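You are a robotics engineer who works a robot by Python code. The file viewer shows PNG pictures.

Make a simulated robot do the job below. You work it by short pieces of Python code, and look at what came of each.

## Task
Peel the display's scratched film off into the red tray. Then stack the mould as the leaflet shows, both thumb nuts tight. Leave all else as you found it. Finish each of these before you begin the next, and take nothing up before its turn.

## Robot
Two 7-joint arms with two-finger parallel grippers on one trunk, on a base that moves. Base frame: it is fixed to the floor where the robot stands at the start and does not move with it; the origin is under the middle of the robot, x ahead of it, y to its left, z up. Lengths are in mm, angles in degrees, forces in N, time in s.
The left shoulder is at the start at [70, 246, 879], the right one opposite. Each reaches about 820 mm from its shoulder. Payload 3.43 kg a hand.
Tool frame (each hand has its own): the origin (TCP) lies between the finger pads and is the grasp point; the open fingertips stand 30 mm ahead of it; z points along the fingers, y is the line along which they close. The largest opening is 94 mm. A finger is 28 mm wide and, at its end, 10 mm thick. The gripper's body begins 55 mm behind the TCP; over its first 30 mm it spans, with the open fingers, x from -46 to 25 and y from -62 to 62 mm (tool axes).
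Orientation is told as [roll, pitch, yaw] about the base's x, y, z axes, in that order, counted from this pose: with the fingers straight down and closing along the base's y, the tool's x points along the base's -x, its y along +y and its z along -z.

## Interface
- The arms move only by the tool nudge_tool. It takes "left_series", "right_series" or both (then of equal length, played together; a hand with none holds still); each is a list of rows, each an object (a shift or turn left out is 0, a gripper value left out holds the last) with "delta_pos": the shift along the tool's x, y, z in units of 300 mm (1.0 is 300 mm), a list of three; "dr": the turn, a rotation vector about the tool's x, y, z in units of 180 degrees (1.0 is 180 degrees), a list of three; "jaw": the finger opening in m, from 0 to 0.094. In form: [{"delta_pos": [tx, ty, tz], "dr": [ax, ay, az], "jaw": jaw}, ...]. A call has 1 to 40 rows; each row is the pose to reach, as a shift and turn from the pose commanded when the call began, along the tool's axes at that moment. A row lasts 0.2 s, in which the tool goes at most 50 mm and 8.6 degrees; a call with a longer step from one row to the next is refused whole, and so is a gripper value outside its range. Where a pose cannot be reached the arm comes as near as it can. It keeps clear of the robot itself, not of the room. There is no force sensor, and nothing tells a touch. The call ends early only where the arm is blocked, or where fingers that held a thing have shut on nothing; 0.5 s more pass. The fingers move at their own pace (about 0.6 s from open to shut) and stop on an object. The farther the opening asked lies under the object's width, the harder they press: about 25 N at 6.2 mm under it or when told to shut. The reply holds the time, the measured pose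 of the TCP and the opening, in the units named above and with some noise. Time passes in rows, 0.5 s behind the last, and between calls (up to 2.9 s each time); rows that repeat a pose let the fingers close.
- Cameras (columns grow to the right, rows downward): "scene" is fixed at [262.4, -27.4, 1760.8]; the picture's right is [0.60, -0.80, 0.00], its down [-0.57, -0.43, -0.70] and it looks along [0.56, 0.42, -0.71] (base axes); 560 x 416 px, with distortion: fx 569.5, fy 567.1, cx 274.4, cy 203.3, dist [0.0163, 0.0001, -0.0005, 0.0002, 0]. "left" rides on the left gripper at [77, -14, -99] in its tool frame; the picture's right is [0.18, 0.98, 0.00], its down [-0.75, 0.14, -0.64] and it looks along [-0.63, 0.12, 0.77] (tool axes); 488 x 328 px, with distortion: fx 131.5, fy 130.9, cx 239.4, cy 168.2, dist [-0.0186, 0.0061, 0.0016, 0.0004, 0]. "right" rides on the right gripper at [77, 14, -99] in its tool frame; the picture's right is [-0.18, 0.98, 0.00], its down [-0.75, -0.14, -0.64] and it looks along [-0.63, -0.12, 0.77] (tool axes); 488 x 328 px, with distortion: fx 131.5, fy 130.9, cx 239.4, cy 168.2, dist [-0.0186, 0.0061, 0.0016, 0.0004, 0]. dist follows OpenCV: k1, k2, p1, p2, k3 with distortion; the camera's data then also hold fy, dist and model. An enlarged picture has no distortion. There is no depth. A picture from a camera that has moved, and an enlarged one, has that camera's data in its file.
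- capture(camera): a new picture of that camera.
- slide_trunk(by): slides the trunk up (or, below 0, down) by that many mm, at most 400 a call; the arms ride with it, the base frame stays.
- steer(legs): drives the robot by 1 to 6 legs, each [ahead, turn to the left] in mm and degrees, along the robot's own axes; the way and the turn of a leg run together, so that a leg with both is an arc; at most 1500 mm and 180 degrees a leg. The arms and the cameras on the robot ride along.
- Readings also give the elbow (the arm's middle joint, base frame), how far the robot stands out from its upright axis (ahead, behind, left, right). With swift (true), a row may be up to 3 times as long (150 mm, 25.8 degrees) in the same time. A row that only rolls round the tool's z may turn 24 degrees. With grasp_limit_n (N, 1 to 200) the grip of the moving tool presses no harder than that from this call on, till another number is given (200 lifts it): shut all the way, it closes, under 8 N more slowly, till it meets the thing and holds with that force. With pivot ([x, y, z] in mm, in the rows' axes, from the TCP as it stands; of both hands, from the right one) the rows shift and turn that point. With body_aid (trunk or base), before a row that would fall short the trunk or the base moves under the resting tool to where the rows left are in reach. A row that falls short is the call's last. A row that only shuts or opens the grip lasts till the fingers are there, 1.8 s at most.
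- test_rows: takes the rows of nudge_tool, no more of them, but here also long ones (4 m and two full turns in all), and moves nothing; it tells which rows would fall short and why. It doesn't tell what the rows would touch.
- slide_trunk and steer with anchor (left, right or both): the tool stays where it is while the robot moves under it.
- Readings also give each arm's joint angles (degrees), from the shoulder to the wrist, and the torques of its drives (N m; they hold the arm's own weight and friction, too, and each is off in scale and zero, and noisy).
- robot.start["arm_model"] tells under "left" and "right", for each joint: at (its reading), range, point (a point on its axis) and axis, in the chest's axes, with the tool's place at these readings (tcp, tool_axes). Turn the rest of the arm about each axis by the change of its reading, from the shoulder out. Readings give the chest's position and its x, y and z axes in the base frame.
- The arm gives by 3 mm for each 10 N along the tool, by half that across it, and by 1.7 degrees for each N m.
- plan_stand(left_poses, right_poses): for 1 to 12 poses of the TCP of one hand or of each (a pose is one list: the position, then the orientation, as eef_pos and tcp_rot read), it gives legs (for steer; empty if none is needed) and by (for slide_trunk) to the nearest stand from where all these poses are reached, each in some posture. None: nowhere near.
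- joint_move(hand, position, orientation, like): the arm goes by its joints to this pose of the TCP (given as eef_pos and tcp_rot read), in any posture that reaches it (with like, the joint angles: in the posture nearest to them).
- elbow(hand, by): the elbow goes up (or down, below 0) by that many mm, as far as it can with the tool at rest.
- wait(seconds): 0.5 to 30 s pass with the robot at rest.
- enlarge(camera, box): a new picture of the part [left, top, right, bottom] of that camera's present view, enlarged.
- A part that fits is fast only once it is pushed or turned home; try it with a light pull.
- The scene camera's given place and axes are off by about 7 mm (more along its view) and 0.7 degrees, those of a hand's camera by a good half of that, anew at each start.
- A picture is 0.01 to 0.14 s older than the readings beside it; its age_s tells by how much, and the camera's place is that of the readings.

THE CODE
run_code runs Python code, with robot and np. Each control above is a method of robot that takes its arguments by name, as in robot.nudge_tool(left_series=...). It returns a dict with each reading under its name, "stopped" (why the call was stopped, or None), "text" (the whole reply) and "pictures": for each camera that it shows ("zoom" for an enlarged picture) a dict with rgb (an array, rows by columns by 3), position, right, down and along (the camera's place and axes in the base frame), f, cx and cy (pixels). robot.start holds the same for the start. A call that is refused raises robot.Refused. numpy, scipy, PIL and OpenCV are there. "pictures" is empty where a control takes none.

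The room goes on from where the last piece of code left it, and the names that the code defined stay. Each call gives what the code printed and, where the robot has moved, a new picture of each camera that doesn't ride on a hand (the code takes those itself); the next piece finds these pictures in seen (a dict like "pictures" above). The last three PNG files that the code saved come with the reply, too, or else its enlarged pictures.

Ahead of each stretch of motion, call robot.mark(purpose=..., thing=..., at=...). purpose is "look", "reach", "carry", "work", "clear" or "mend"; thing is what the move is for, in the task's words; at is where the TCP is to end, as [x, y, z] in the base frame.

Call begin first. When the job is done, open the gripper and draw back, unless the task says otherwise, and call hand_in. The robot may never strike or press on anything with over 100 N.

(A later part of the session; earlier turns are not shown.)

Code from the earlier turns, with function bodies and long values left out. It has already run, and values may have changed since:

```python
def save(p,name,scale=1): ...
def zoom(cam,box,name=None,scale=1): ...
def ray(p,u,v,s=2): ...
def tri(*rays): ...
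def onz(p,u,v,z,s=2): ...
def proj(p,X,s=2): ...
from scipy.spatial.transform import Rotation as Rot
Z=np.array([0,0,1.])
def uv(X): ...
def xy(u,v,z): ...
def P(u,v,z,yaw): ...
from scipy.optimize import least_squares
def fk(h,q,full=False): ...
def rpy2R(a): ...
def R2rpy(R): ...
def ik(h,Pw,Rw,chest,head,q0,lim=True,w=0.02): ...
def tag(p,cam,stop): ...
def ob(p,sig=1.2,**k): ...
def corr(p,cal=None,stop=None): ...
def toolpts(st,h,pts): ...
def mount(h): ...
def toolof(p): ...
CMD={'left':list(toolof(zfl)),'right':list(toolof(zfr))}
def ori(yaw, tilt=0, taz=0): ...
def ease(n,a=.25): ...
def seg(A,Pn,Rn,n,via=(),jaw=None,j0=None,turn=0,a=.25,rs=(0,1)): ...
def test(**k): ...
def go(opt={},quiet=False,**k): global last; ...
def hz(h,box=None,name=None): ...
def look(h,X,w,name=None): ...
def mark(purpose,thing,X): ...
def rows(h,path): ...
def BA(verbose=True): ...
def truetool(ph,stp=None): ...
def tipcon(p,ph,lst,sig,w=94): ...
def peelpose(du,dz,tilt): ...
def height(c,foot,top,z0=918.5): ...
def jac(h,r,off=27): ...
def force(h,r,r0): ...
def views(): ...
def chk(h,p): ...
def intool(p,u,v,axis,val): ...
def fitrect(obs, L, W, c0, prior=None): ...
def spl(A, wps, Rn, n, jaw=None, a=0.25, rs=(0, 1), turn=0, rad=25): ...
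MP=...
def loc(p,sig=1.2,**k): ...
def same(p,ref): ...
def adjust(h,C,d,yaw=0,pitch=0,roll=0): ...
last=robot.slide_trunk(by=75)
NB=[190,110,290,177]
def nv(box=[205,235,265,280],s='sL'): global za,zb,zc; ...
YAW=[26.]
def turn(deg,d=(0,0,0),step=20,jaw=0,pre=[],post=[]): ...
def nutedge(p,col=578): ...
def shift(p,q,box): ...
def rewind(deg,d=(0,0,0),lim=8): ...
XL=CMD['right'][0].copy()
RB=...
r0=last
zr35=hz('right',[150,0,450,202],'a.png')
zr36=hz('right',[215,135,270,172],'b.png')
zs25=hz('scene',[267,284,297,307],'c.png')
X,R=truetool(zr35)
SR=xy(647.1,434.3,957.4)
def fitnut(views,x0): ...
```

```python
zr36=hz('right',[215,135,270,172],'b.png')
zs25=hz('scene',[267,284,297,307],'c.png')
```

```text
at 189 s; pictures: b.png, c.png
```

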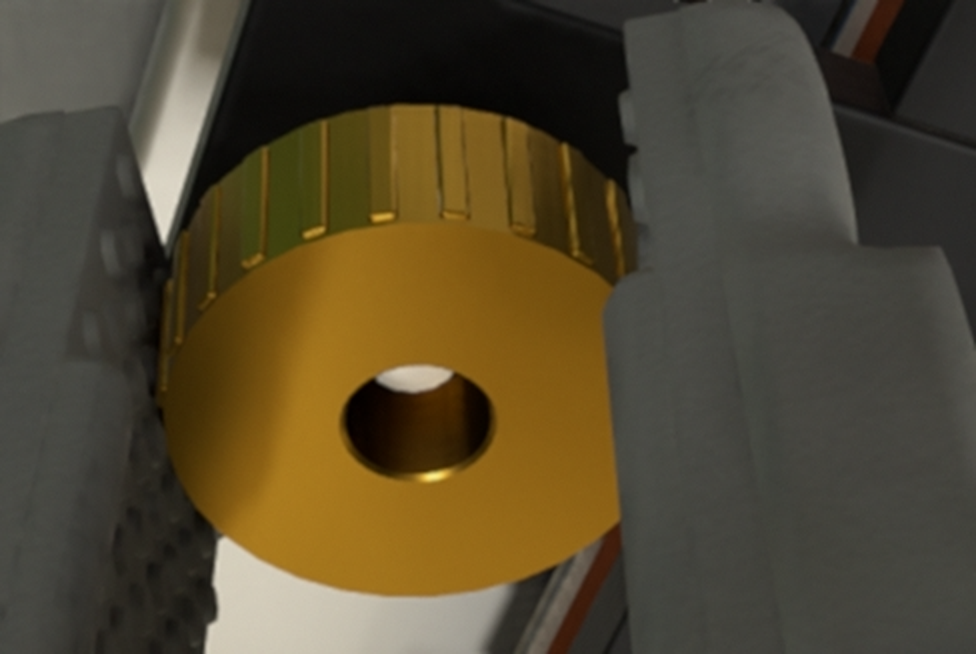

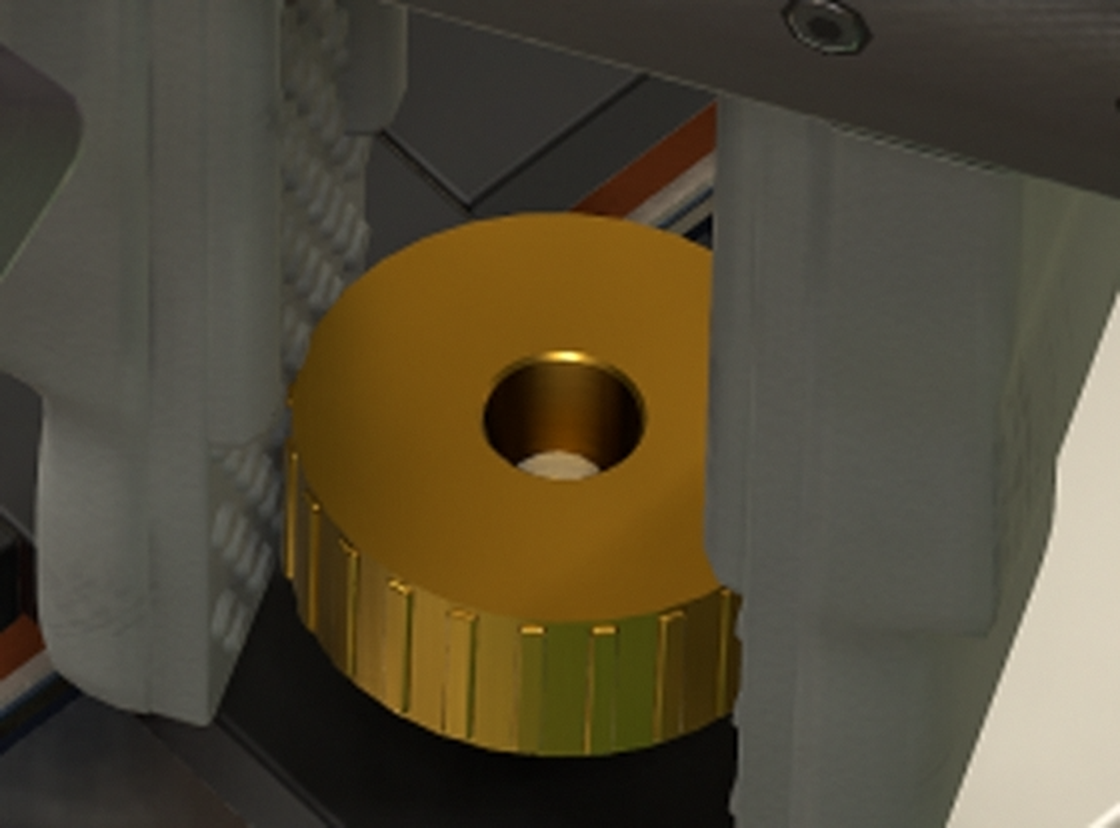

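```python
X=CMD['right'][0]+xy(0.1,0.1,1.3);R=CMD['right'][1]
mark('mend',"the second thumb nut, to sit square",X)
go(right=[(X,R,0),(X,R,40)])
zr36=hz('right',[215,135,270,172],'b.png')
zs25=hz('scene',[267,284,297,307],'c.png');print(nutedge(hz('scene',RB),664))
```

```text
right t 189.5 cmd [648.6 435.6 974.5] read [648.5 433.7 977.3] [0.1, 0.0, 18.6] w 40.0 
  q [125.5, 23.6, 64.3, 91.4, 92.9, 97.2, -165.2] 
  tq [17.67, 0.16, 7.43, -5.13, 0.14, 0.02, 0.09] el [ 535.3  119.  1204. ]
389.954802259887
at 189 s; pictures: scene, b.png, c.png
```

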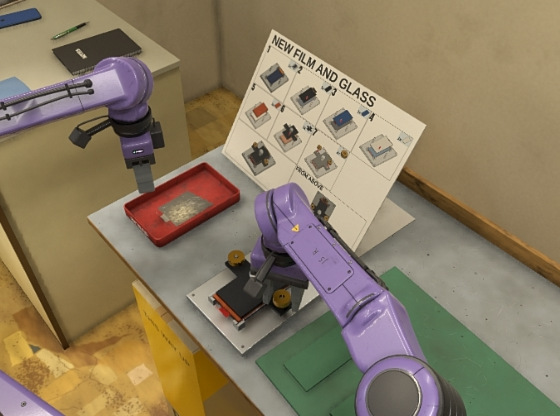

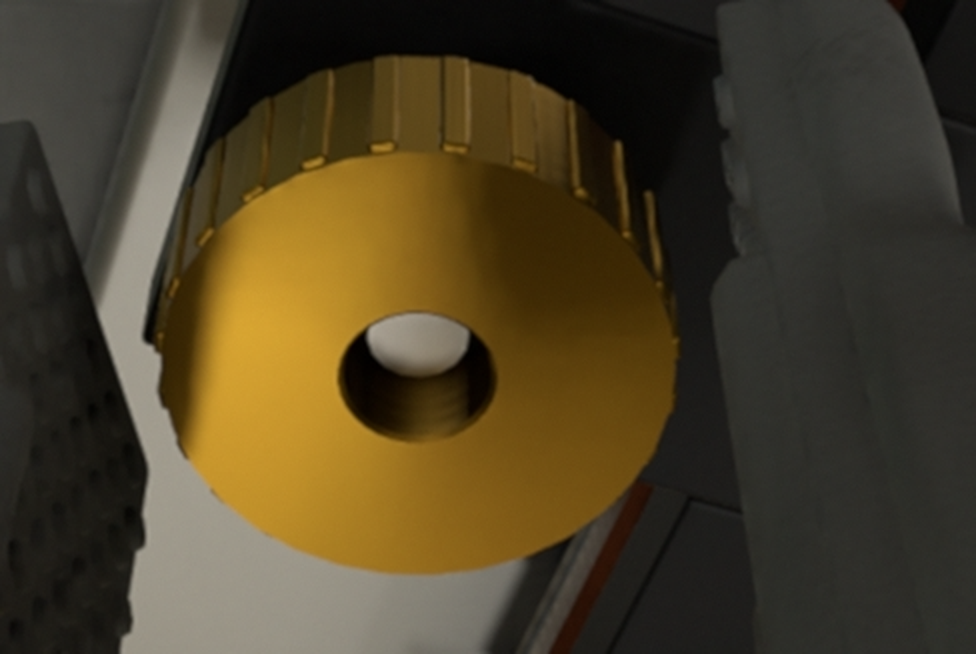

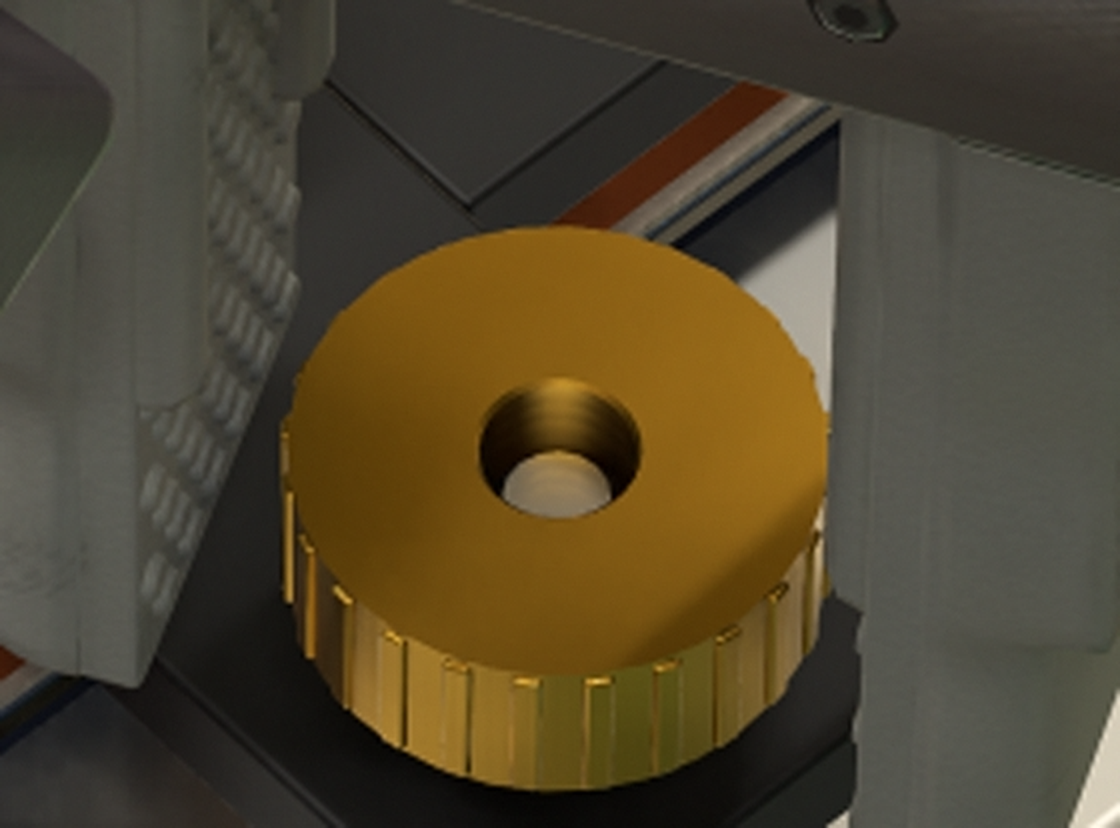

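```python
print(intool(zr36,417,377,2,15.2))
def nutlow(p,col):
    im=p['rgb'].astype(float);c0=int(col/2);s=(im[:,c0-5:c0+6,0]-im[:,c0-5:c0+6,2]).mean(1);i=np.where(s>12)[0].max();return 2*i
print(nutlow(hz('scene',RB),664))
X=CMD['right'][0]
mark('work',"screw the second thumb nut down",X-5.3*Z)
go(dict(grasp_limit_n=8),right=[(X,R,0)]);r0=last
turn(328,(0,0,-1.1),step=20);TR=328
nv(RB,'sR');print(nutlow(zc,664))
```

```text
[-0.2  1.  15.2]
826
right t 190.6 cmd [648.6 435.6 974.5] read [648.2 434.3 976.5] [0.1, 0.0, 18.6] w 29.8 
  q [125.5, 23.6, 64.3, 91.5, 92.9, 97.1, -165.1] 
  tq [17.95, 0.76, 7.97, -4.98, 0.17, 0.42, 0.11] el [ 535.3  119.  1204. ]
right t 195.1 cmd [648.6 435.6 973.4] read [648.5 435.  975.2] [0.1, 0.0, 50.4] w 29.8 
  q [129.9, 21.4, 58.7, 91.6, 99.7, 92.5, 162.8] 
  tq [16.7, 1.23, 6.79, -4.76, 0.3, 0.37, 0.16] el [ 523.2  124.  1222.7]
yaw cmd 50.69999999999999 force [-0.04 -0.09  2.79]
826
at 196 s; pictures: scene, a.png, b.png, c.png
```

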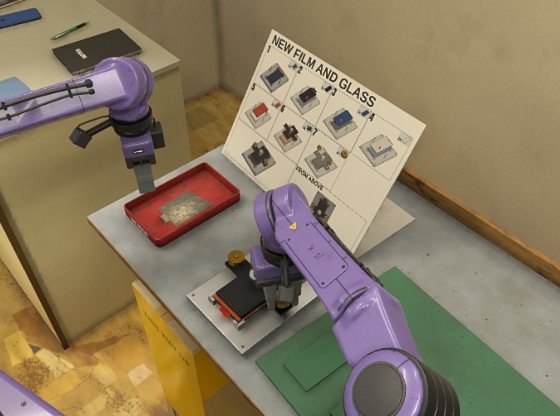

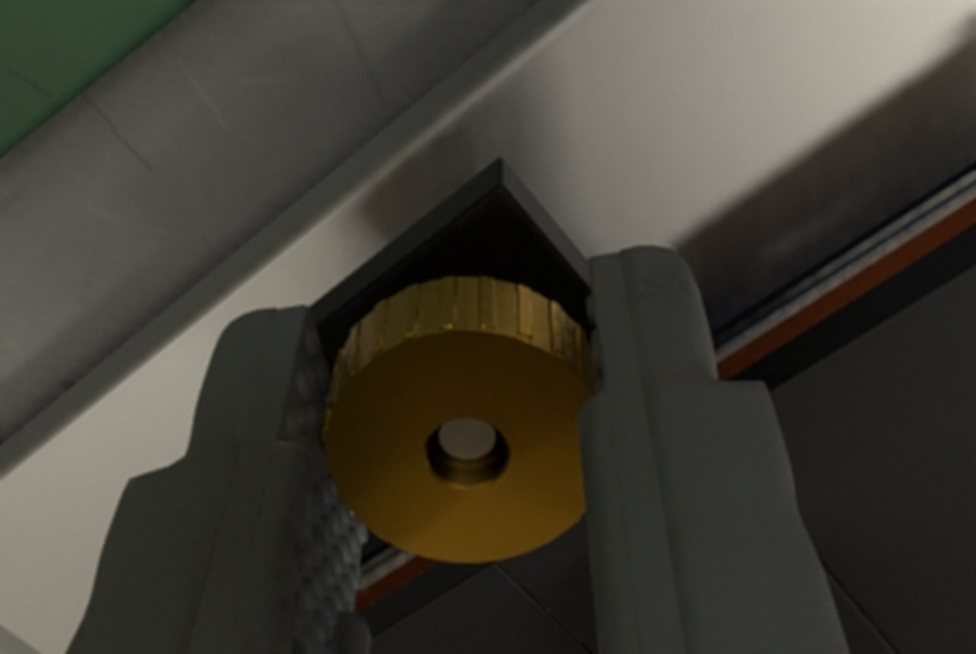

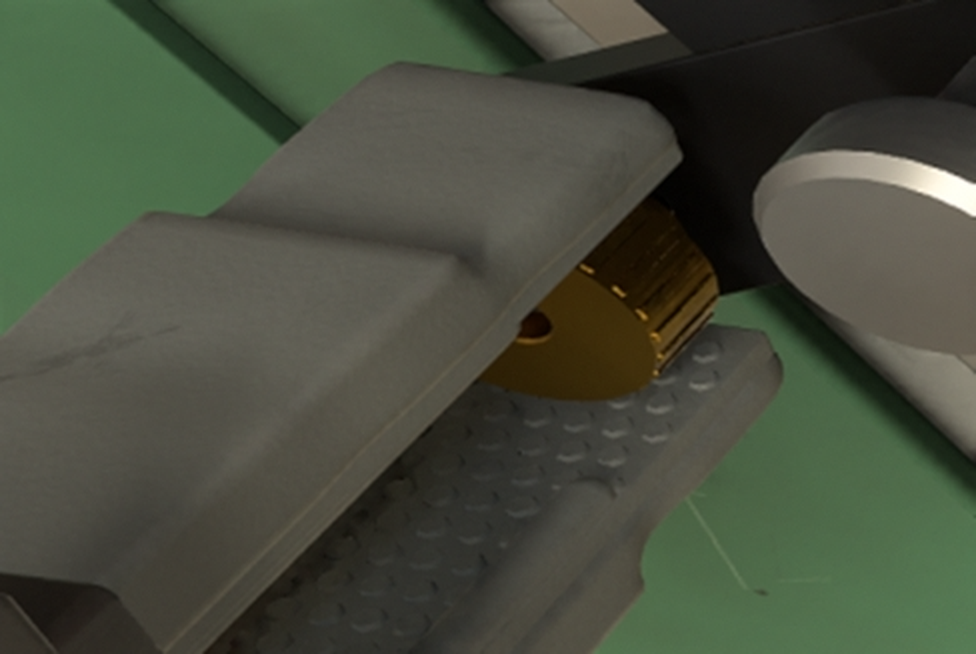

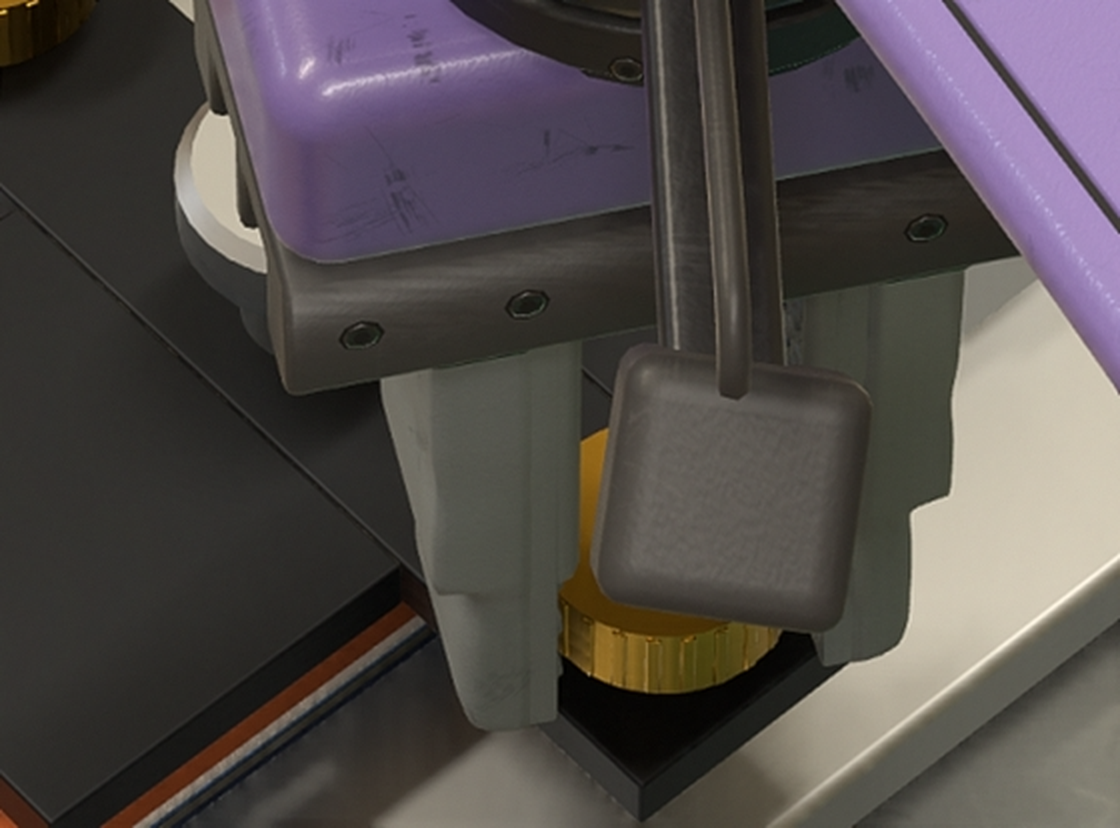

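```python
def nutlow(p,col,y0=640,y1=740):
    im=p['rgb'].astype(float);c0=int(col/2);s=im[y0//2:y1//2,c0-6:c0+7,0].mean(1);lo=s[-6:].min();i=np.where(s>lo+25)[0].max();hi=s[i-4:i-2].mean();lo=s[i+3:i+5].mean()
    return y0+2*(i-2+np.sum((s[i-2:i+3]-lo)/(hi-lo)))
print(nutlow(zc,664))
for k in range(3):
    rewind(328,(0,0,-0.3))
    if last['stopped']: break
    turn(328,(0,0,-0.8),step=22);TR+=328
    zq=hz('scene',RB);print(TR,nutlow(zq,664))
    if last['stopped'] or last['right_joint torques'][6]>.24: break
nv(RB,'sR')
```

```text
693.7137511693171
right t 200.8 cmd [648.6 435.6 973.1] read [647.3 434.6 975.2] [0.3, 0.0, 18.9] w 29.8 
  q [124.6, 24.3, 65.4, 92.0, 91.6, 97.6, -164.9] 
  tq [17.01, 0.88, 7.65, -4.68, 0.04, -0.05, 0.08] el [ 536.5  119.2 1199.5]
right t 204.7 cmd [648.6 435.6 972.3] read [647.4 434.4 973.4] [0.0, 0.2, 50.7] w 29.8 
  q [129.7, 21.5, 58.6, 91.9, 99.5, 92.4, 162.7] 
  tq [16.5, 0.52, 7.37, -5.96, 0.05, 0.04, 0.14] el [ 525.9  129.1 1222.2]
yaw cmd 50.69999999999999 force [-1.64 -1.47  1.84]
656 699.2149023171286
right t 209.8 cmd [648.6 435.6 972. ] read [647.6 434.8 973.2] [-0.1, 0.0, 18.7] w 29.9 
  q [124.3, 24.1, 65.6, 91.9, 91.1, 97.8, -164.7] 
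  tq [17.92, 0.82, 8.21, -5.92, -0.02, -0.09, 0.08] el [ 539.9  116.9 1200.4]
right t 213.9 cmd [648.6 435.6 971.2] read [648.2 434.3 973.4] [-0.1, 0.1, 50.9] w 29.8 
  q [129.5, 21.5, 58.7, 92.0, 99.2, 92.2, 162.9] 
  tq [18.47, 0.99, 7.56, -6.47, -0.04, -0.19, 0.11] el [ 524.8  129.3 1217. ]
yaw cmd 50.69999999999999 force [-2.47 -1.96 -0.08]
984 705.1251758087201
right t 219.1 cmd [648.6 435.6 970.9] read [648.4 434.5 973.2] [-0.1, 0.1, 18.9] w 29.8 
  q [124.0, 24.1, 65.5, 91.8, 91.1, 97.6, -164.8] 
  tq [16.4, -0.13, 7.66, -5.38, 0.11, 0.0, 0.08] el [ 535.8  121.2 1198.5]
right t 222.9 cmd [648.6 435.6 970.1] read [648.8 435.2 971.1] [-0.2, 0.2, 50.7] w 29.8 
  q [129.2, 21.5, 58.8, 91.9, 99.1, 92.3, 163.1] 
  tq [18.69, 1.67, 6.82, -7.06, -0.39, -0.21, 0.14] el [ 525.7  128.8 1215.9]
yaw cmd 50.69999999999999 force [-3.95 -0.58 -0.24]
1312 710.6196498054475
at 223 s; pictures: scene, a.png, b.png, c.png
```

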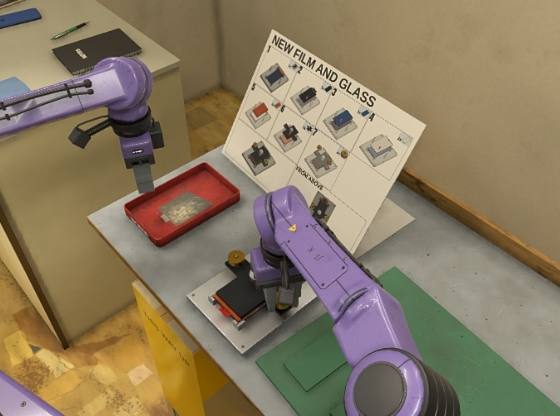

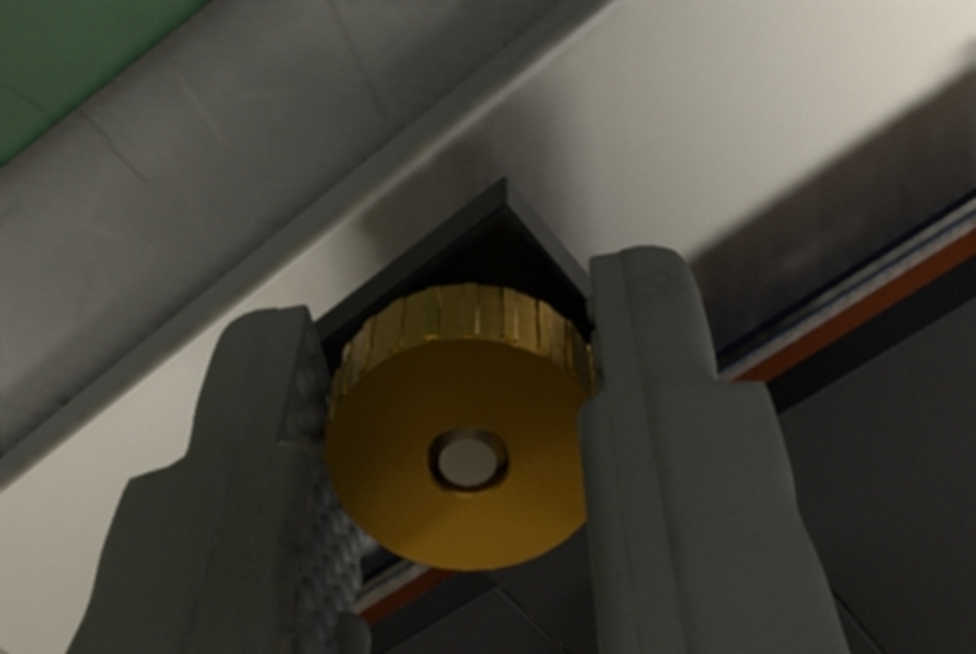

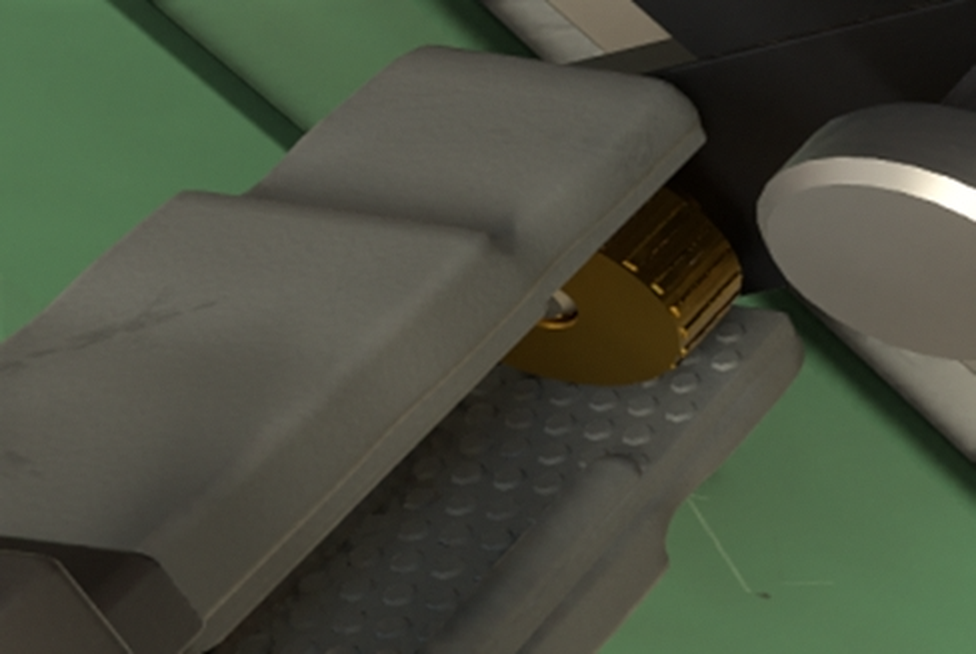

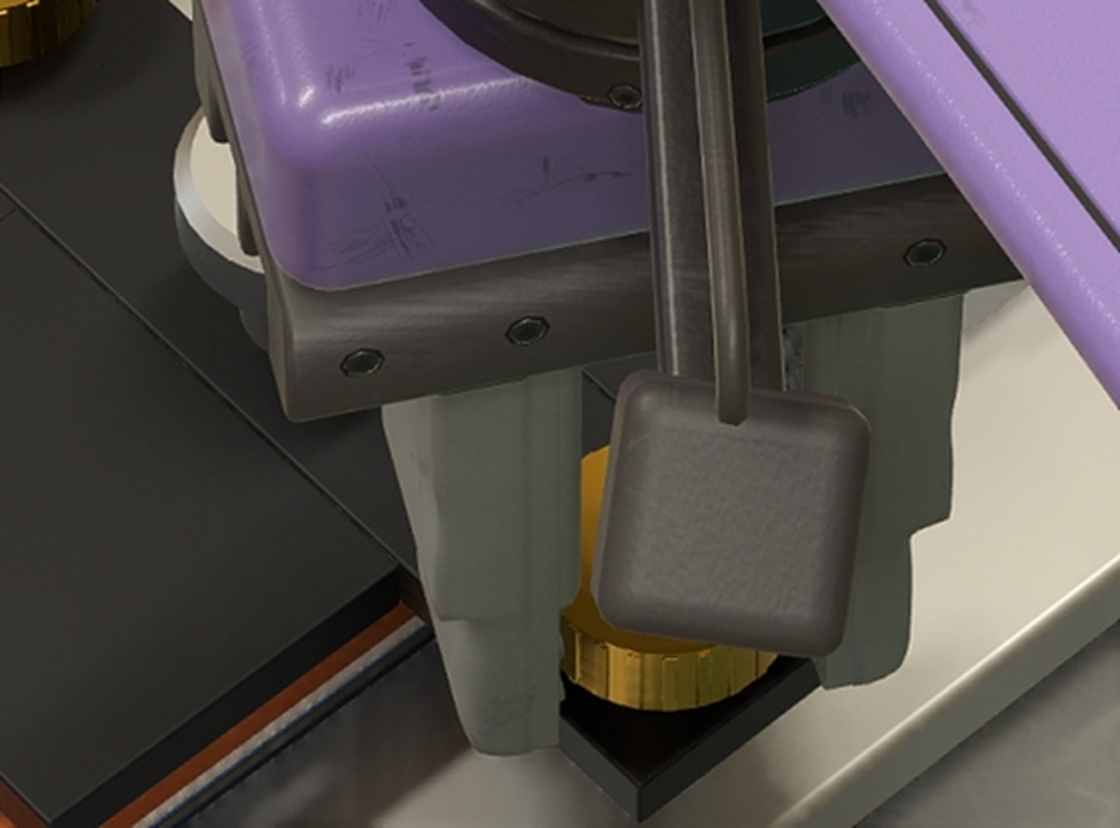

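```python
rewind(328,(-0.2,0,0.8),lim=10)
zprev=hz('right',NB)
MB=[180,235,340,360];zM0=hz('scene',MB)
def mshift():
    z=hz('scene',MB);return shift(zM0,z,(40,340,200,480)),shift(zM0,z,(360,690,520,828))
for a in(170,25,25,20,20,20,20,20):
    turn(a,(0,0,-a/360*1.2),step=20);TR+=a
    s=mshift();print(TR,s)
    if last['stopped'] or last['right_joint torques'][6]>.22 or max(np.linalg.norm(x) for x in s)>2: break
nv(RB,'sR');save(zprev,'b.png',2)
```

```text
right t 228.5 cmd [648.4 435.6 970.9] read [647.6 434.  972.9] [0.2, 0.0, 18.8] w 29.3 
  q [124.1, 24.3, 65.6, 91.9, 91.1, 97.6, -164.8] 
  tq [16.65, 1.7, 6.8, -5.52, -0.33, -0.15, 0.04] el [ 538.2  119.9 1199.5]
right t 231.4 cmd [648.4 435.6 970.3] read [648.1 434.5 972. ] [0.1, 0.0, -151.4] w 29.3 
  q [126.1, 23.3, 62.9, 92.0, 94.1, 95.4, 5.4] 
  tq [16.85, 0.83, 7.54, -5.69, 0.05, -0.1, 0.11] el [ 534.   123.  1207.6]
yaw cmd -151.3 force [-1.7  -2.2   2.06]
1482 (array([0.12, 0.01]), array([ 0.1 , -0.02]))
right t 232.3 cmd [648.4 435.6 970.3] read [648.  434.5 971.9] [0.0, 0.0, -176.4] w 29.3 
  q [126.3, 23.2, 62.7, 92.0, 94.4, 95.2, 30.4] 
  tq [17.11, 0.49, 7.24, -5.55, -0.04, -0.01, 0.21] el [ 534.2  122.3 1210.2]
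yaw cmd -176.3 force [-1.78 -1.48  2.25]
1507 (array([0.06, 0.04]), array([0.04, 0.09]))
right t 233.4 cmd [648.4 435.6 970.2] read [648.7 434.9 972.5] [0.0, 0.0, 159.0] w 29.2 
  q [126.5, 23.1, 62.4, 91.9, 94.8, 95.0, 55.0] 
  tq [16.94, 1.33, 7.03, -5.7, -0.04, 0.05, 0.14] el [ 530.1  122.  1206.5]
yaw cmd 158.7 force [-1.86 -0.83  2.07]
1532 (array([-0.03,  0.01]), array([0.06, 0.12]))
right t 234.3 cmd [648.4 435.6 970.1] read [648.3 434.8 972.4] [-0.1, 0.2, 139.0] w 28.7 
  q [126.7, 23.1, 62.1, 92.1, 95.0, 94.7, 75.2] 
  tq [16.52, 0.33, 7.32, -4.46, 0.51, 0.34, 0.28] el [ 533.3  121.9 1209.7]
yaw cmd 138.7 force [ 0.85 -1.32  3.02]
1552 (array([0.08, 0.06]), array([ 0.06, -0.12]))
at 234 s; pictures: scene, a.png, c.png, b.png
```

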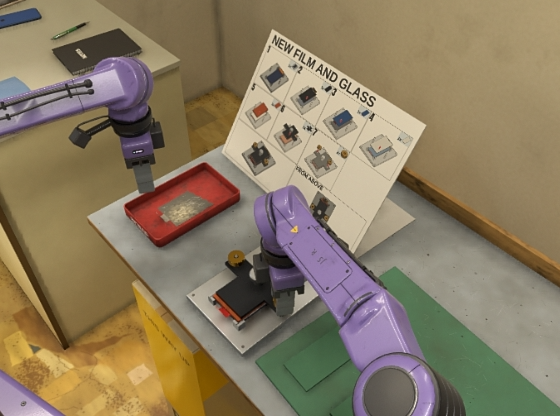

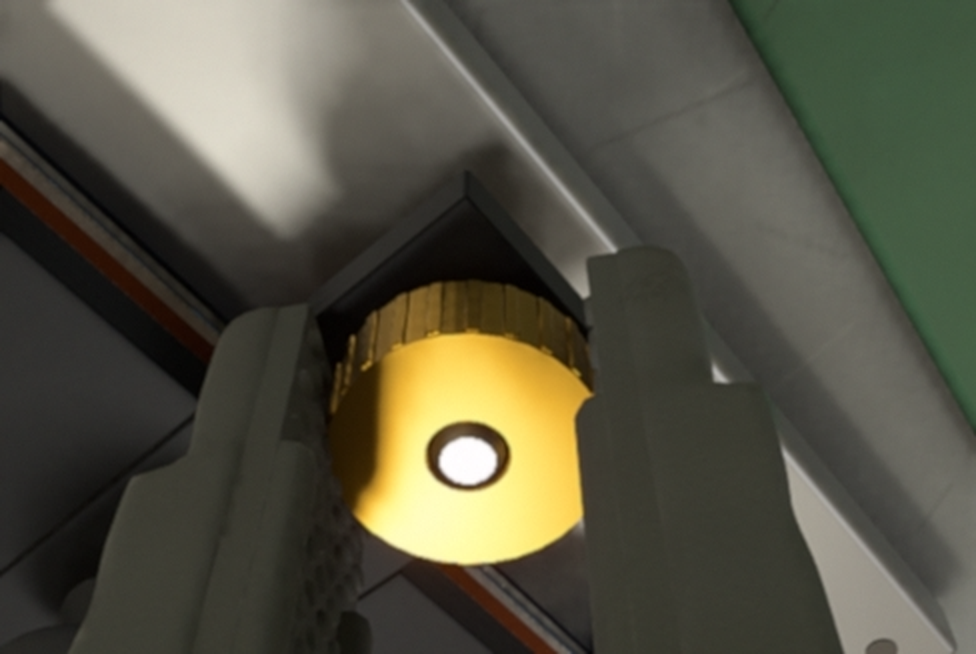

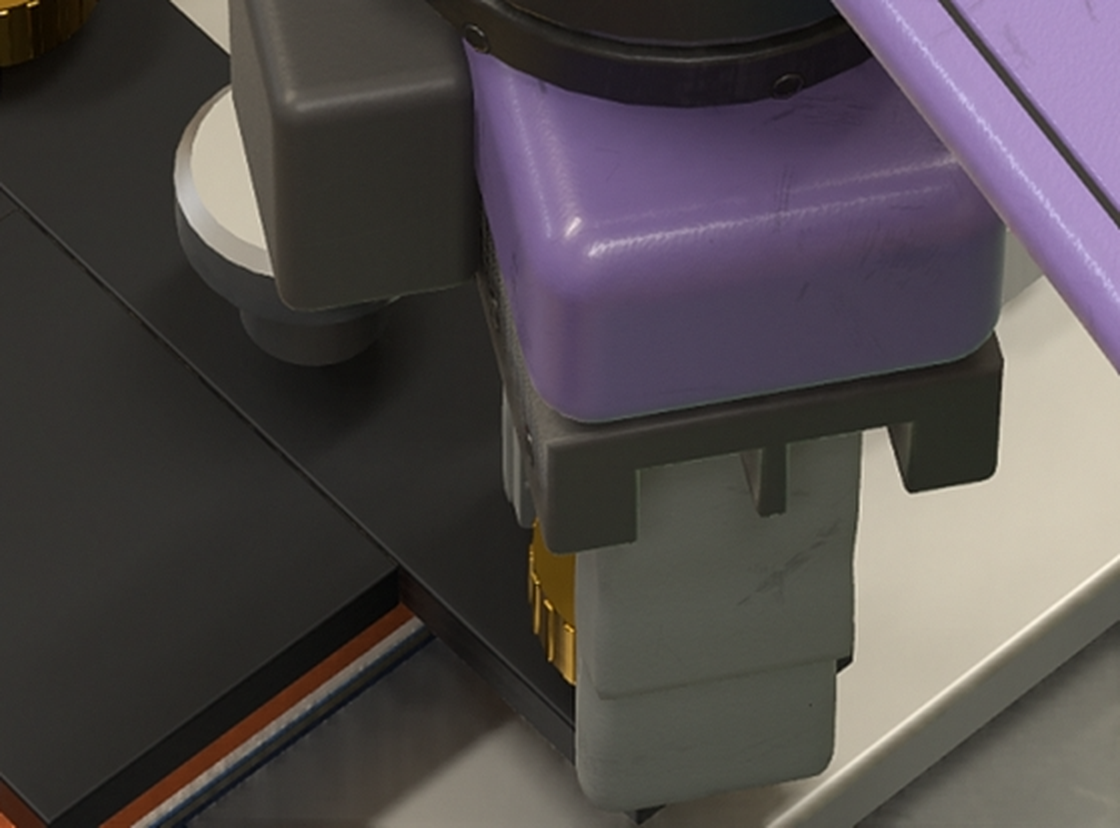

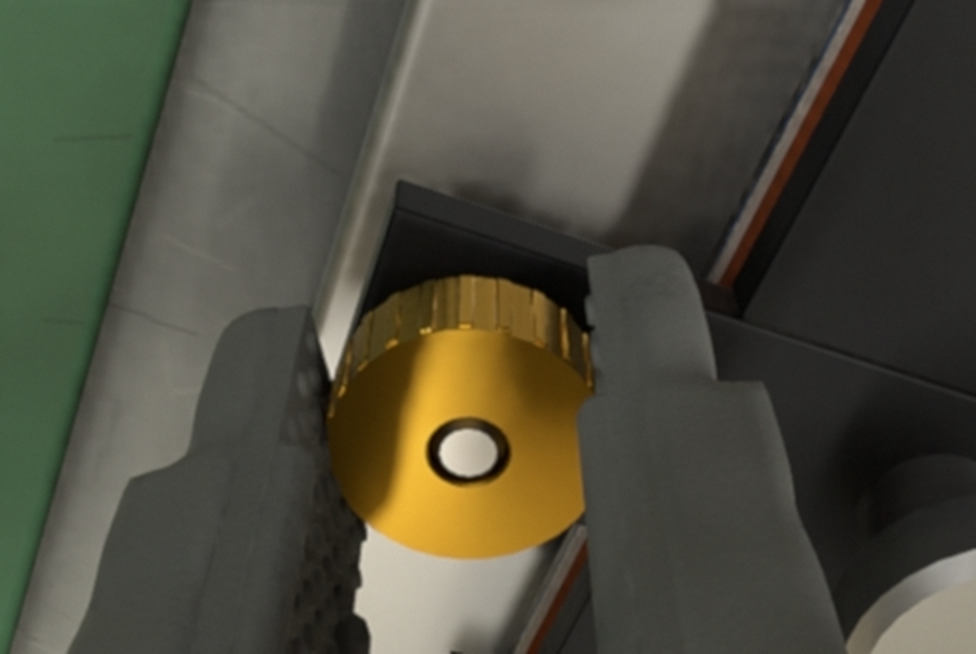

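```python
HB=[215,135,270,172]
X,R=CMD['right']
mark('work',"tighten the second thumb nut",X)
go(dict(grasp_limit_n=200),right=[(X,R,0),(X,R,0)])
ims=[hz('right',HB)['rgb']]
for k in range(5):
    turn(6);TR+=6;ims.append(hz('right',HB)['rgb'])
    s=mshift();print(TR,s)
    if last['stopped'] or last['right_joint torques'][6]>.75 or max(np.linalg.norm(x) for x in s)>2: break
def mont(ims,name):
    while len(ims)%2: ims=ims+[ims[0]*0]
    save({'rgb':np.vstack([np.hstack([np.clip((i/255.)**.7*255,0,255).astype('uint8')[:260] for i in ims[k:k+2]]) for k in range(0,len(ims),2)])},name,1)
mont(ims,'a.png')
```

```text
right t 234.9 cmd [648.4 435.6 970.1] read [648.4 434.8 972.4] [-0.1, 0.2, 138.9] w 28.4 
  q [126.7, 23.0, 62.1, 92.1, 95.0, 94.7, 75.2] 
  tq [16.86, 1.15, 7.54, -4.8, 0.1, -0.24, 0.16] el [ 532.3  121.7 1208.2]
right t 235.6 cmd [648.4 435.6 970.1] read [648.3 434.8 972.4] [-0.1, 0.1, 133.1] w 28.4 
  q [126.8, 23.1, 62.1, 92.2, 95.1, 94.6, 81.2] 
  tq [15.98, 0.49, 6.77, -5.38, 0.44, 0.79, 0.16] el [ 531.   117.7 1210. ]
yaw cmd 132.7 force [0.92 1.52 1.74]
1558 (array([0.05, 0.09]), array([-0.02, -0.07]))
right t 236.3 cmd [648.4 435.6 970.1] read [648.3 434.8 972.4] [-0.1, 0.1, 127.2] w 28.4 
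  q [126.8, 23.0, 62.0, 92.1, 95.2, 94.5, 87.0] 
  tq [16.35, 0.93, 7.02, -5.26, 0.14, -0.03, 0.42] el [ 532.2  123.5 1207.5]
yaw cmd 126.69999999999999 force [-1.31 -1.93  3.45]
1564 (array([0.01, 0.02]), array([ 0.01, -0.04]))
right t 237.0 cmd [648.4 435.6 970.1] read [648.3 434.8 972.3] [-0.1, 0.1, 121.4] w 28.4 
  q [126.9, 22.9, 61.9, 92.1, 95.3, 94.5, 92.6] 
  tq [16.51, 1.13, 7.06, -5.63, 0.15, 0.03, 0.5] el [ 532.2  123.5 1207.5]
yaw cmd 120.69999999999999 force [-1.33 -1.5   2.59]
1570 (array([0.06, 0.09]), array([ 0.03, -0.06]))
right t 237.6 cmd [648.4 435.6 970.1] read [648.2 434.7 972.3] [-0.1, 0.1, 115.6] w 28.4 
  q [127.0, 22.8, 61.8, 92.1, 95.4, 94.5, 98.5] 
  tq [16.47, 1.0, 6.74, -6.16, 0.31, 0.34, 0.41] el [ 533.   123.  1207.5]
yaw cmd 114.69999999999999 force [-0.61 -0.07  1.56]
1576 (array([ 0.01, -0.06]), array([0.08, 0.03]))
right t 238.3 cmd [648.4 435.6 970.1] read [648.2 434.8 972.3] [0.0, 0.2, 109.2] w 28.5 
  q [127.1, 22.8, 61.7, 92.0, 95.5, 94.4, 104.9] 
  tq [16.79, 0.41, 7.02, -5.75, 0.1, 0.07, 0.48] el [ 532.7  123.7 1210. ]
yaw cmd 108.69999999999999 force [-1.41 -1.3   2.35]
1582 (array([0.11, 0.07]), array([0.11, 0.08]))
at 238 s; pictures: scene, a.png
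```

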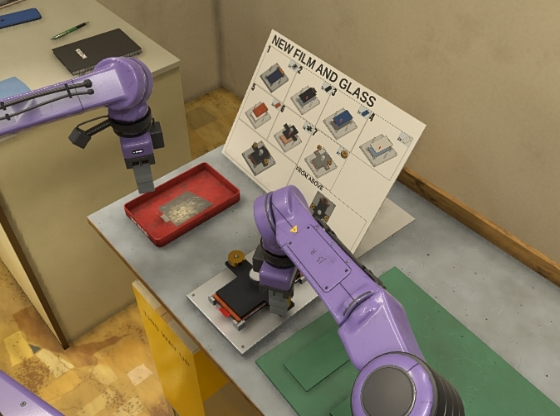

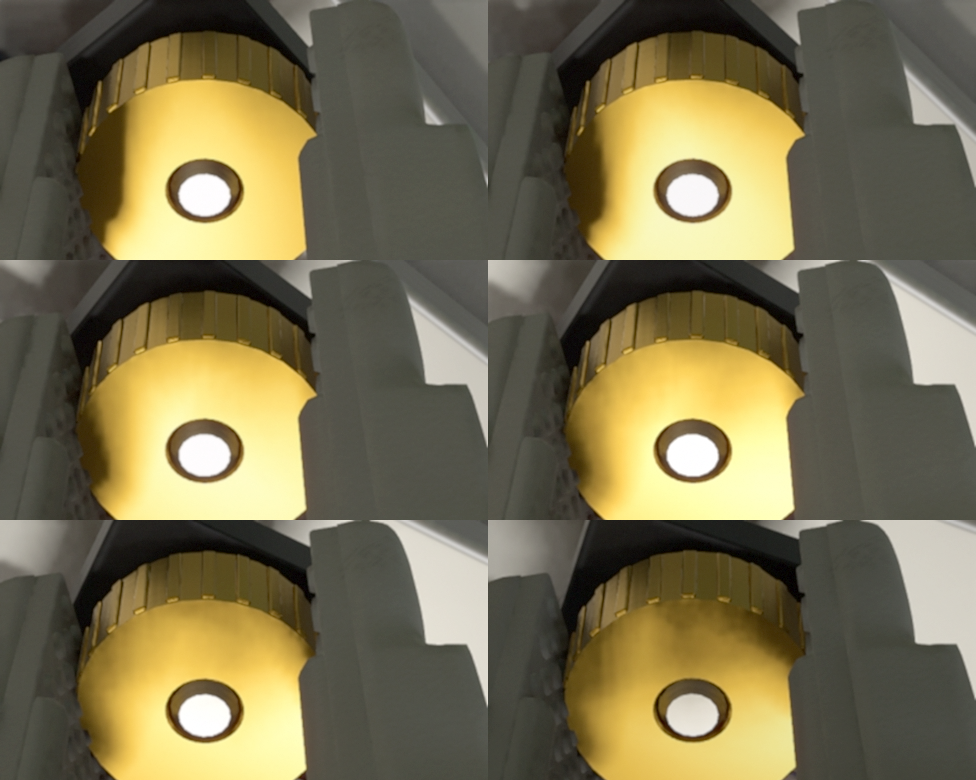

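```python
ims=[hz('right',HB)['rgb']]
for k in range(5):
    turn(6);TR+=6;ims.append(hz('right',HB)['rgb'])
    s=mshift();print(TR,s)
    if last['stopped'] or last['right_joint torques'][6]>.8 or max(np.linalg.norm(x) for x in s)>2: break
mont(ims,'a.png');hz('scene',[195,240,325,337],'b.png');
```

```text
right t 239.0 cmd [648.4 435.6 970.1] read [648.2 434.8 972.2] [0.1, 0.1, 103.3] w 29.1 
  q [127.1, 22.7, 61.6, 92.0, 95.7, 94.4, 110.7] 
  tq [16.68, 0.76, 7.03, -5.56, 0.14, 0.12, 0.42] el [ 532.7  123.7 1210. ]
yaw cmd 102.69999999999999 force [-1.14 -1.1   2.42]
1588 (array([ 0.05, -0.03]), array([0.1 , 0.07]))
right t 239.7 cmd [648.4 435.6 970.1] read [647.5 434.6 972.9] [0.0, 0.0, 97.2] w 29.1 
  q [127.9, 22.3, 60.6, 91.9, 96.9, 93.6, 116.6] 
  tq [17.27, 0.45, 6.78, -5.57, 0.08, -0.1, 0.31] el [ 531.5  124.1 1213.2]
yaw cmd 96.69999999999999 force [-1.78 -1.93  2.96]
1594 (array([-0.01,  0.  ]), array([0.18, 0.08]))
right t 240.3 cmd [648.4 435.6 970.1] read [647.6 434.6 972.9] [0.0, 0.1, 90.9] w 29.0 
  q [128.0, 22.2, 60.4, 91.9, 97.1, 93.5, 122.9] 
  tq [16.65, 0.6, 6.89, -5.9, 0.07, -0.11, 0.24] el [ 533.   126.4 1213.1]
yaw cmd 90.69999999999999 force [-1.95 -2.01  2.89]
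1600 (array([-0.06, -0.02]), array([0.08, 0.1 ]))
right t 240.9 cmd [648.4 435.6 970.1] read [647.5 434.5 972.9] [-0.1, 0.1, 85.1] w 28.5 
  q [128.2, 22.3, 60.3, 92.1, 97.2, 93.4, 128.8] 
  tq [16.74, 1.23, 7.01, -5.11, 0.39, 0.45, 0.39] el [ 528.4  125.4 1215.3]
yaw cmd 84.69999999999999 force [0.3  0.08 1.86]
1606 (array([ 0.05, -0.05]), array([0.13, 0.  ]))
right t 241.6 cmd [648.4 435.6 970.1] read [647.5 434.6 972.8] [0.0, 0.0, 79.5] w 28.7 
  q [128.2, 22.1, 60.2, 92.0, 97.4, 93.3, 134.4] 
  tq [16.58, 0.86, 6.81, -5.92, 0.26, 0.21, 0.52] el [ 528.4  125.4 1215.3]
yaw cmd 78.69999999999999 force [-0.87 -0.72  2.02]
1612 (array([0.07, 0.11]), array([0.09, 0.06]))
at 242 s; pictures: scene, a.png, b.png
```

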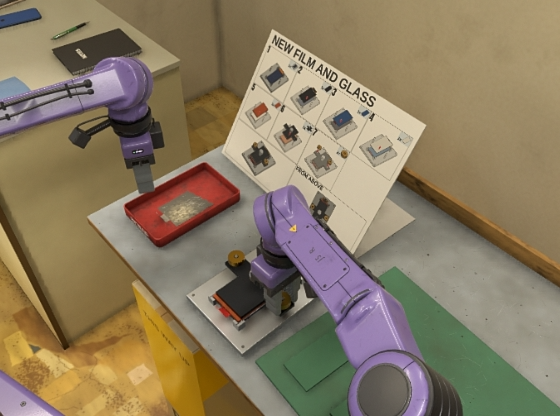

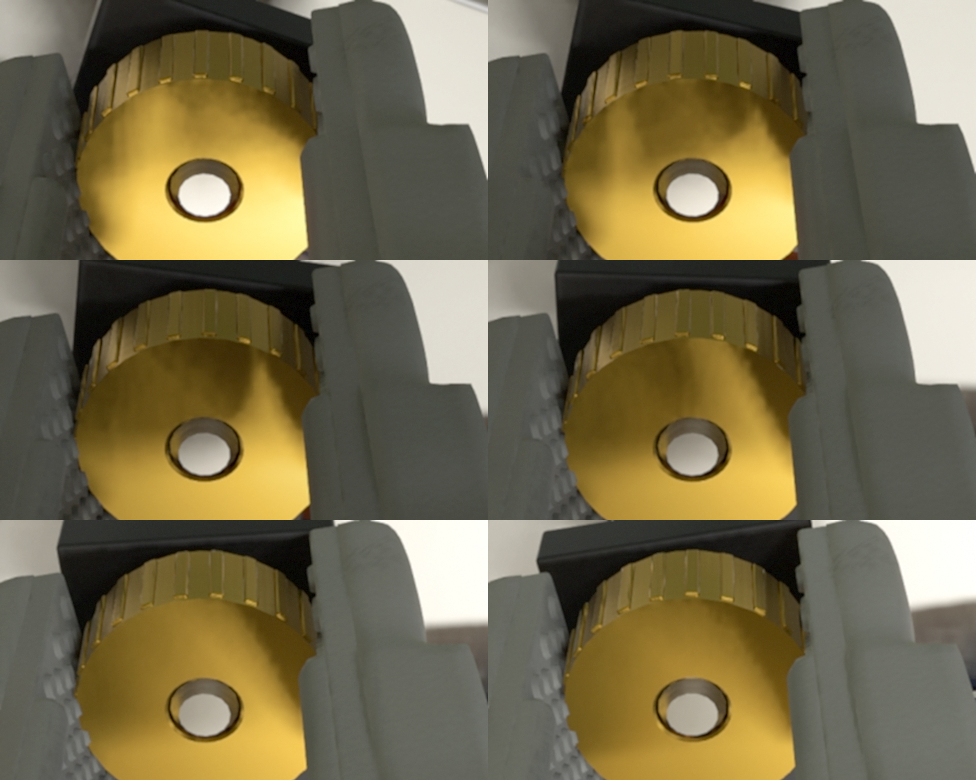

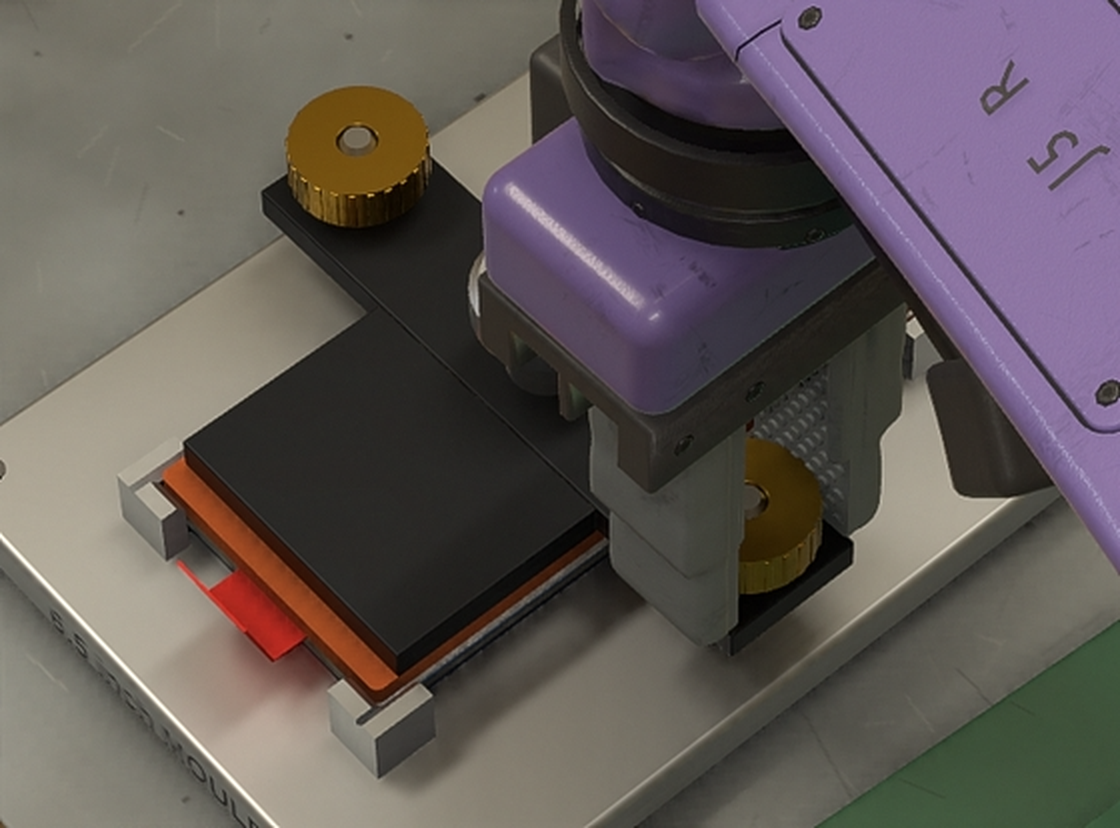

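```python
XR=CMD['right'][0].copy();R=CMD['right'][1]
XLt=XL+0*Z;R2=ori(-190)
p=[(XR,R,42)]+spl(CMD['right'],[XR+44*Z,XLt+44*Z,XLt],R2,13,a=.25,rad=[22,22],jaw=42)+[(XLt,R2,42),(XLt,R2,0)];chk('right',p)
print([uv(x[0]) for x in p])
r=test(right=p)
if 'fall short' not in r['text']:
    mark('reach',"the first thumb nut",XLt)
    go(right=p);YAW[0]=-190.;r0=last
    mark('work',"tighten the first thumb nut",XLt)
    ims=[hz('right',HB)['rgb']];TL=0
    for k in range(7):
        turn(6);TL+=6;ims.append(hz('right',HB)['rgb'])
        s=mshift();print(TL,s)
        if last['stopped'] or last['right_joint torques'][6]>.8 or max(np.linalg.norm(x) for x in s)>2: break
    mont(ims,'a.png');hz('scene',[195,240,325,337],'b.png')
```

```text
right max step 20.0 8.2
[array([648.4, 435.6, 970.1]), array([648.4, 435.6, 973.2]), array([648.4, 435.6, 982.4]), array([648.4, 436.1, 997.8]), array([ 648.4,  447.7, 1012.7]), array([ 648.4,  467.5, 1014.3]), array([ 648.4,  487.5, 1014.5]), array([ 648.5,  507.6, 1014.6]), array([ 648.5,  527.6, 1014.7]), array([ 648.5,  547.5, 1013.4]), array([648.5, 559.1, 998.7]), array([648.5, 559.6, 983.3]), array([648.5, 559.6, 974. ]), array([648.5, 559.6, 970.9]), array([648.5, 559.6, 970.9]), array([648.5, 559.6, 970.9])]
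every row is in reach
right t 245.6 cmd [648.5 559.6 970.9] read [648.2 557.9 972.8] [0.0, 0.2, 158.8] w 28.9 
  q [119.0, -0.8, 65.6, 64.0, 96.0, 100.0, 52.0] 
  tq [19.57, 3.4, 6.43, -6.35, 0.01, 0.02, 0.14] el [ 526.7  248.8 1183.8]
right t 246.7 cmd [648.5 559.6 970.9] read [648.2 557.9 972.8] [-0.1, 0.1, 153.2] w 28.9 
  q [119.0, -0.8, 65.6, 63.9, 96.1, 100.0, 57.5] 
  tq [19.99, 4.24, 7.1, -6.25, -0.04, -0.4, 0.3] el [ 524.1  246.  1185.8]
yaw cmd 152.7 force [-0.81 -2.08 -0.28]
6 (array([-0.18,  0.04]), array([-0.05,  0.05]))
right t 247.4 cmd [648.5 559.6 970.9] read [648.8 557.6 973. ] [0.0, 0.1, 147.2] w 29.2 
  q [119.1, -0.9, 65.5, 63.8, 96.2, 100.1, 63.3] 
  tq [20.82, 3.59, 7.64, -6.97, 0.18, -0.12, 0.32] el [ 524.1  246.  1185.8]
yaw cmd 146.7 force [ 0.3  -1.41 -3.02]
12 (array([-0.14,  0.06]), array([0.02, 0.11]))
right t 248.1 cmd [648.5 559.6 970.9] read [648.4 557.9 973.3] [0.0, 0.1, 141.0] w 28.9 
  q [119.1, -1.1, 65.3, 63.6, 96.3, 100.3, 69.3] 
  tq [19.87, 3.27, 7.22, -6.44, 0.19, -0.32, 0.26] el [ 523.7  247.4 1183.5]
yaw cmd 140.7 force [-0.02 -2.54 -0.45]
18 (array([-0.13, -0.04]), array([ 0.04, -0.05]))
right t 248.8 cmd [648.5 559.6 970.9] read [648.5 557.7 972.9] [0.2, 0.2, 135.0] w 28.1 
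  q [119.1, -1.4, 65.2, 63.2, 96.3, 100.5, 74.9] 
  tq [19.96, 2.24, 8.22, -6.61, 0.41, -0.61, 0.4] el [ 525.8  246.9 1185.8]
yaw cmd 134.7 force [ 0.25 -5.35 -0.89]
24 (array([-0.04,  0.04]), array([0.15, 0.03]))
right t 249.5 cmd [648.5 559.6 970.9] read [648.3 557.7 972.9] [0.3, 0.3, 129.5] w 28.3 
  q [119.1, -1.5, 65.0, 63.0, 96.4, 100.7, 80.3] 
  tq [20.39, 2.79, 7.56, -7.52, 0.24, -0.65, 0.37] el [ 527.6  250.8 1184.9]
yaw cmd 128.7 force [-0.81 -4.53 -1.77]
30 (array([-0.02,  0.14]), array([-0.01,  0.1 ]))
right t 250.3 cmd [648.5 559.6 970.9] read [648.1 557.7 972.9] [0.1, 0.2, 123.2] w 28.3 
  q [119.3, -1.3, 65.0, 63.4, 96.5, 100.3, 86.8] 
  tq [20.03, 2.83, 7.6, -7.43, 0.22, -0.45, 0.45] el [ 524.4  246.1 1185.2]
yaw cmd 122.69999999999999 force [-0.4  -3.5  -1.88]
36 (array([-0.01,  0.03]), array([-0.02,  0.1 ]))
right t 251.0 cmd [648.5 559.6 970.9] read [648.  557.8 972.9] [0.3, 0.2, 117.4] w 28.3 
  q [119.2, -1.4, 65.0, 63.2, 96.7, 100.5, 92.4] 
  tq [20.01, 3.35, 7.63, -7.28, 0.2, -0.53, 0.52] el [ 523.7  245.  1183.1]
yaw cmd 116.69999999999999 force [-0.61 -3.75 -1.67]
42 (array([-0.19,  0.07]), array([-0.09,  0.06]))
at 251 s; pictures: scene, a.png, b.png
```

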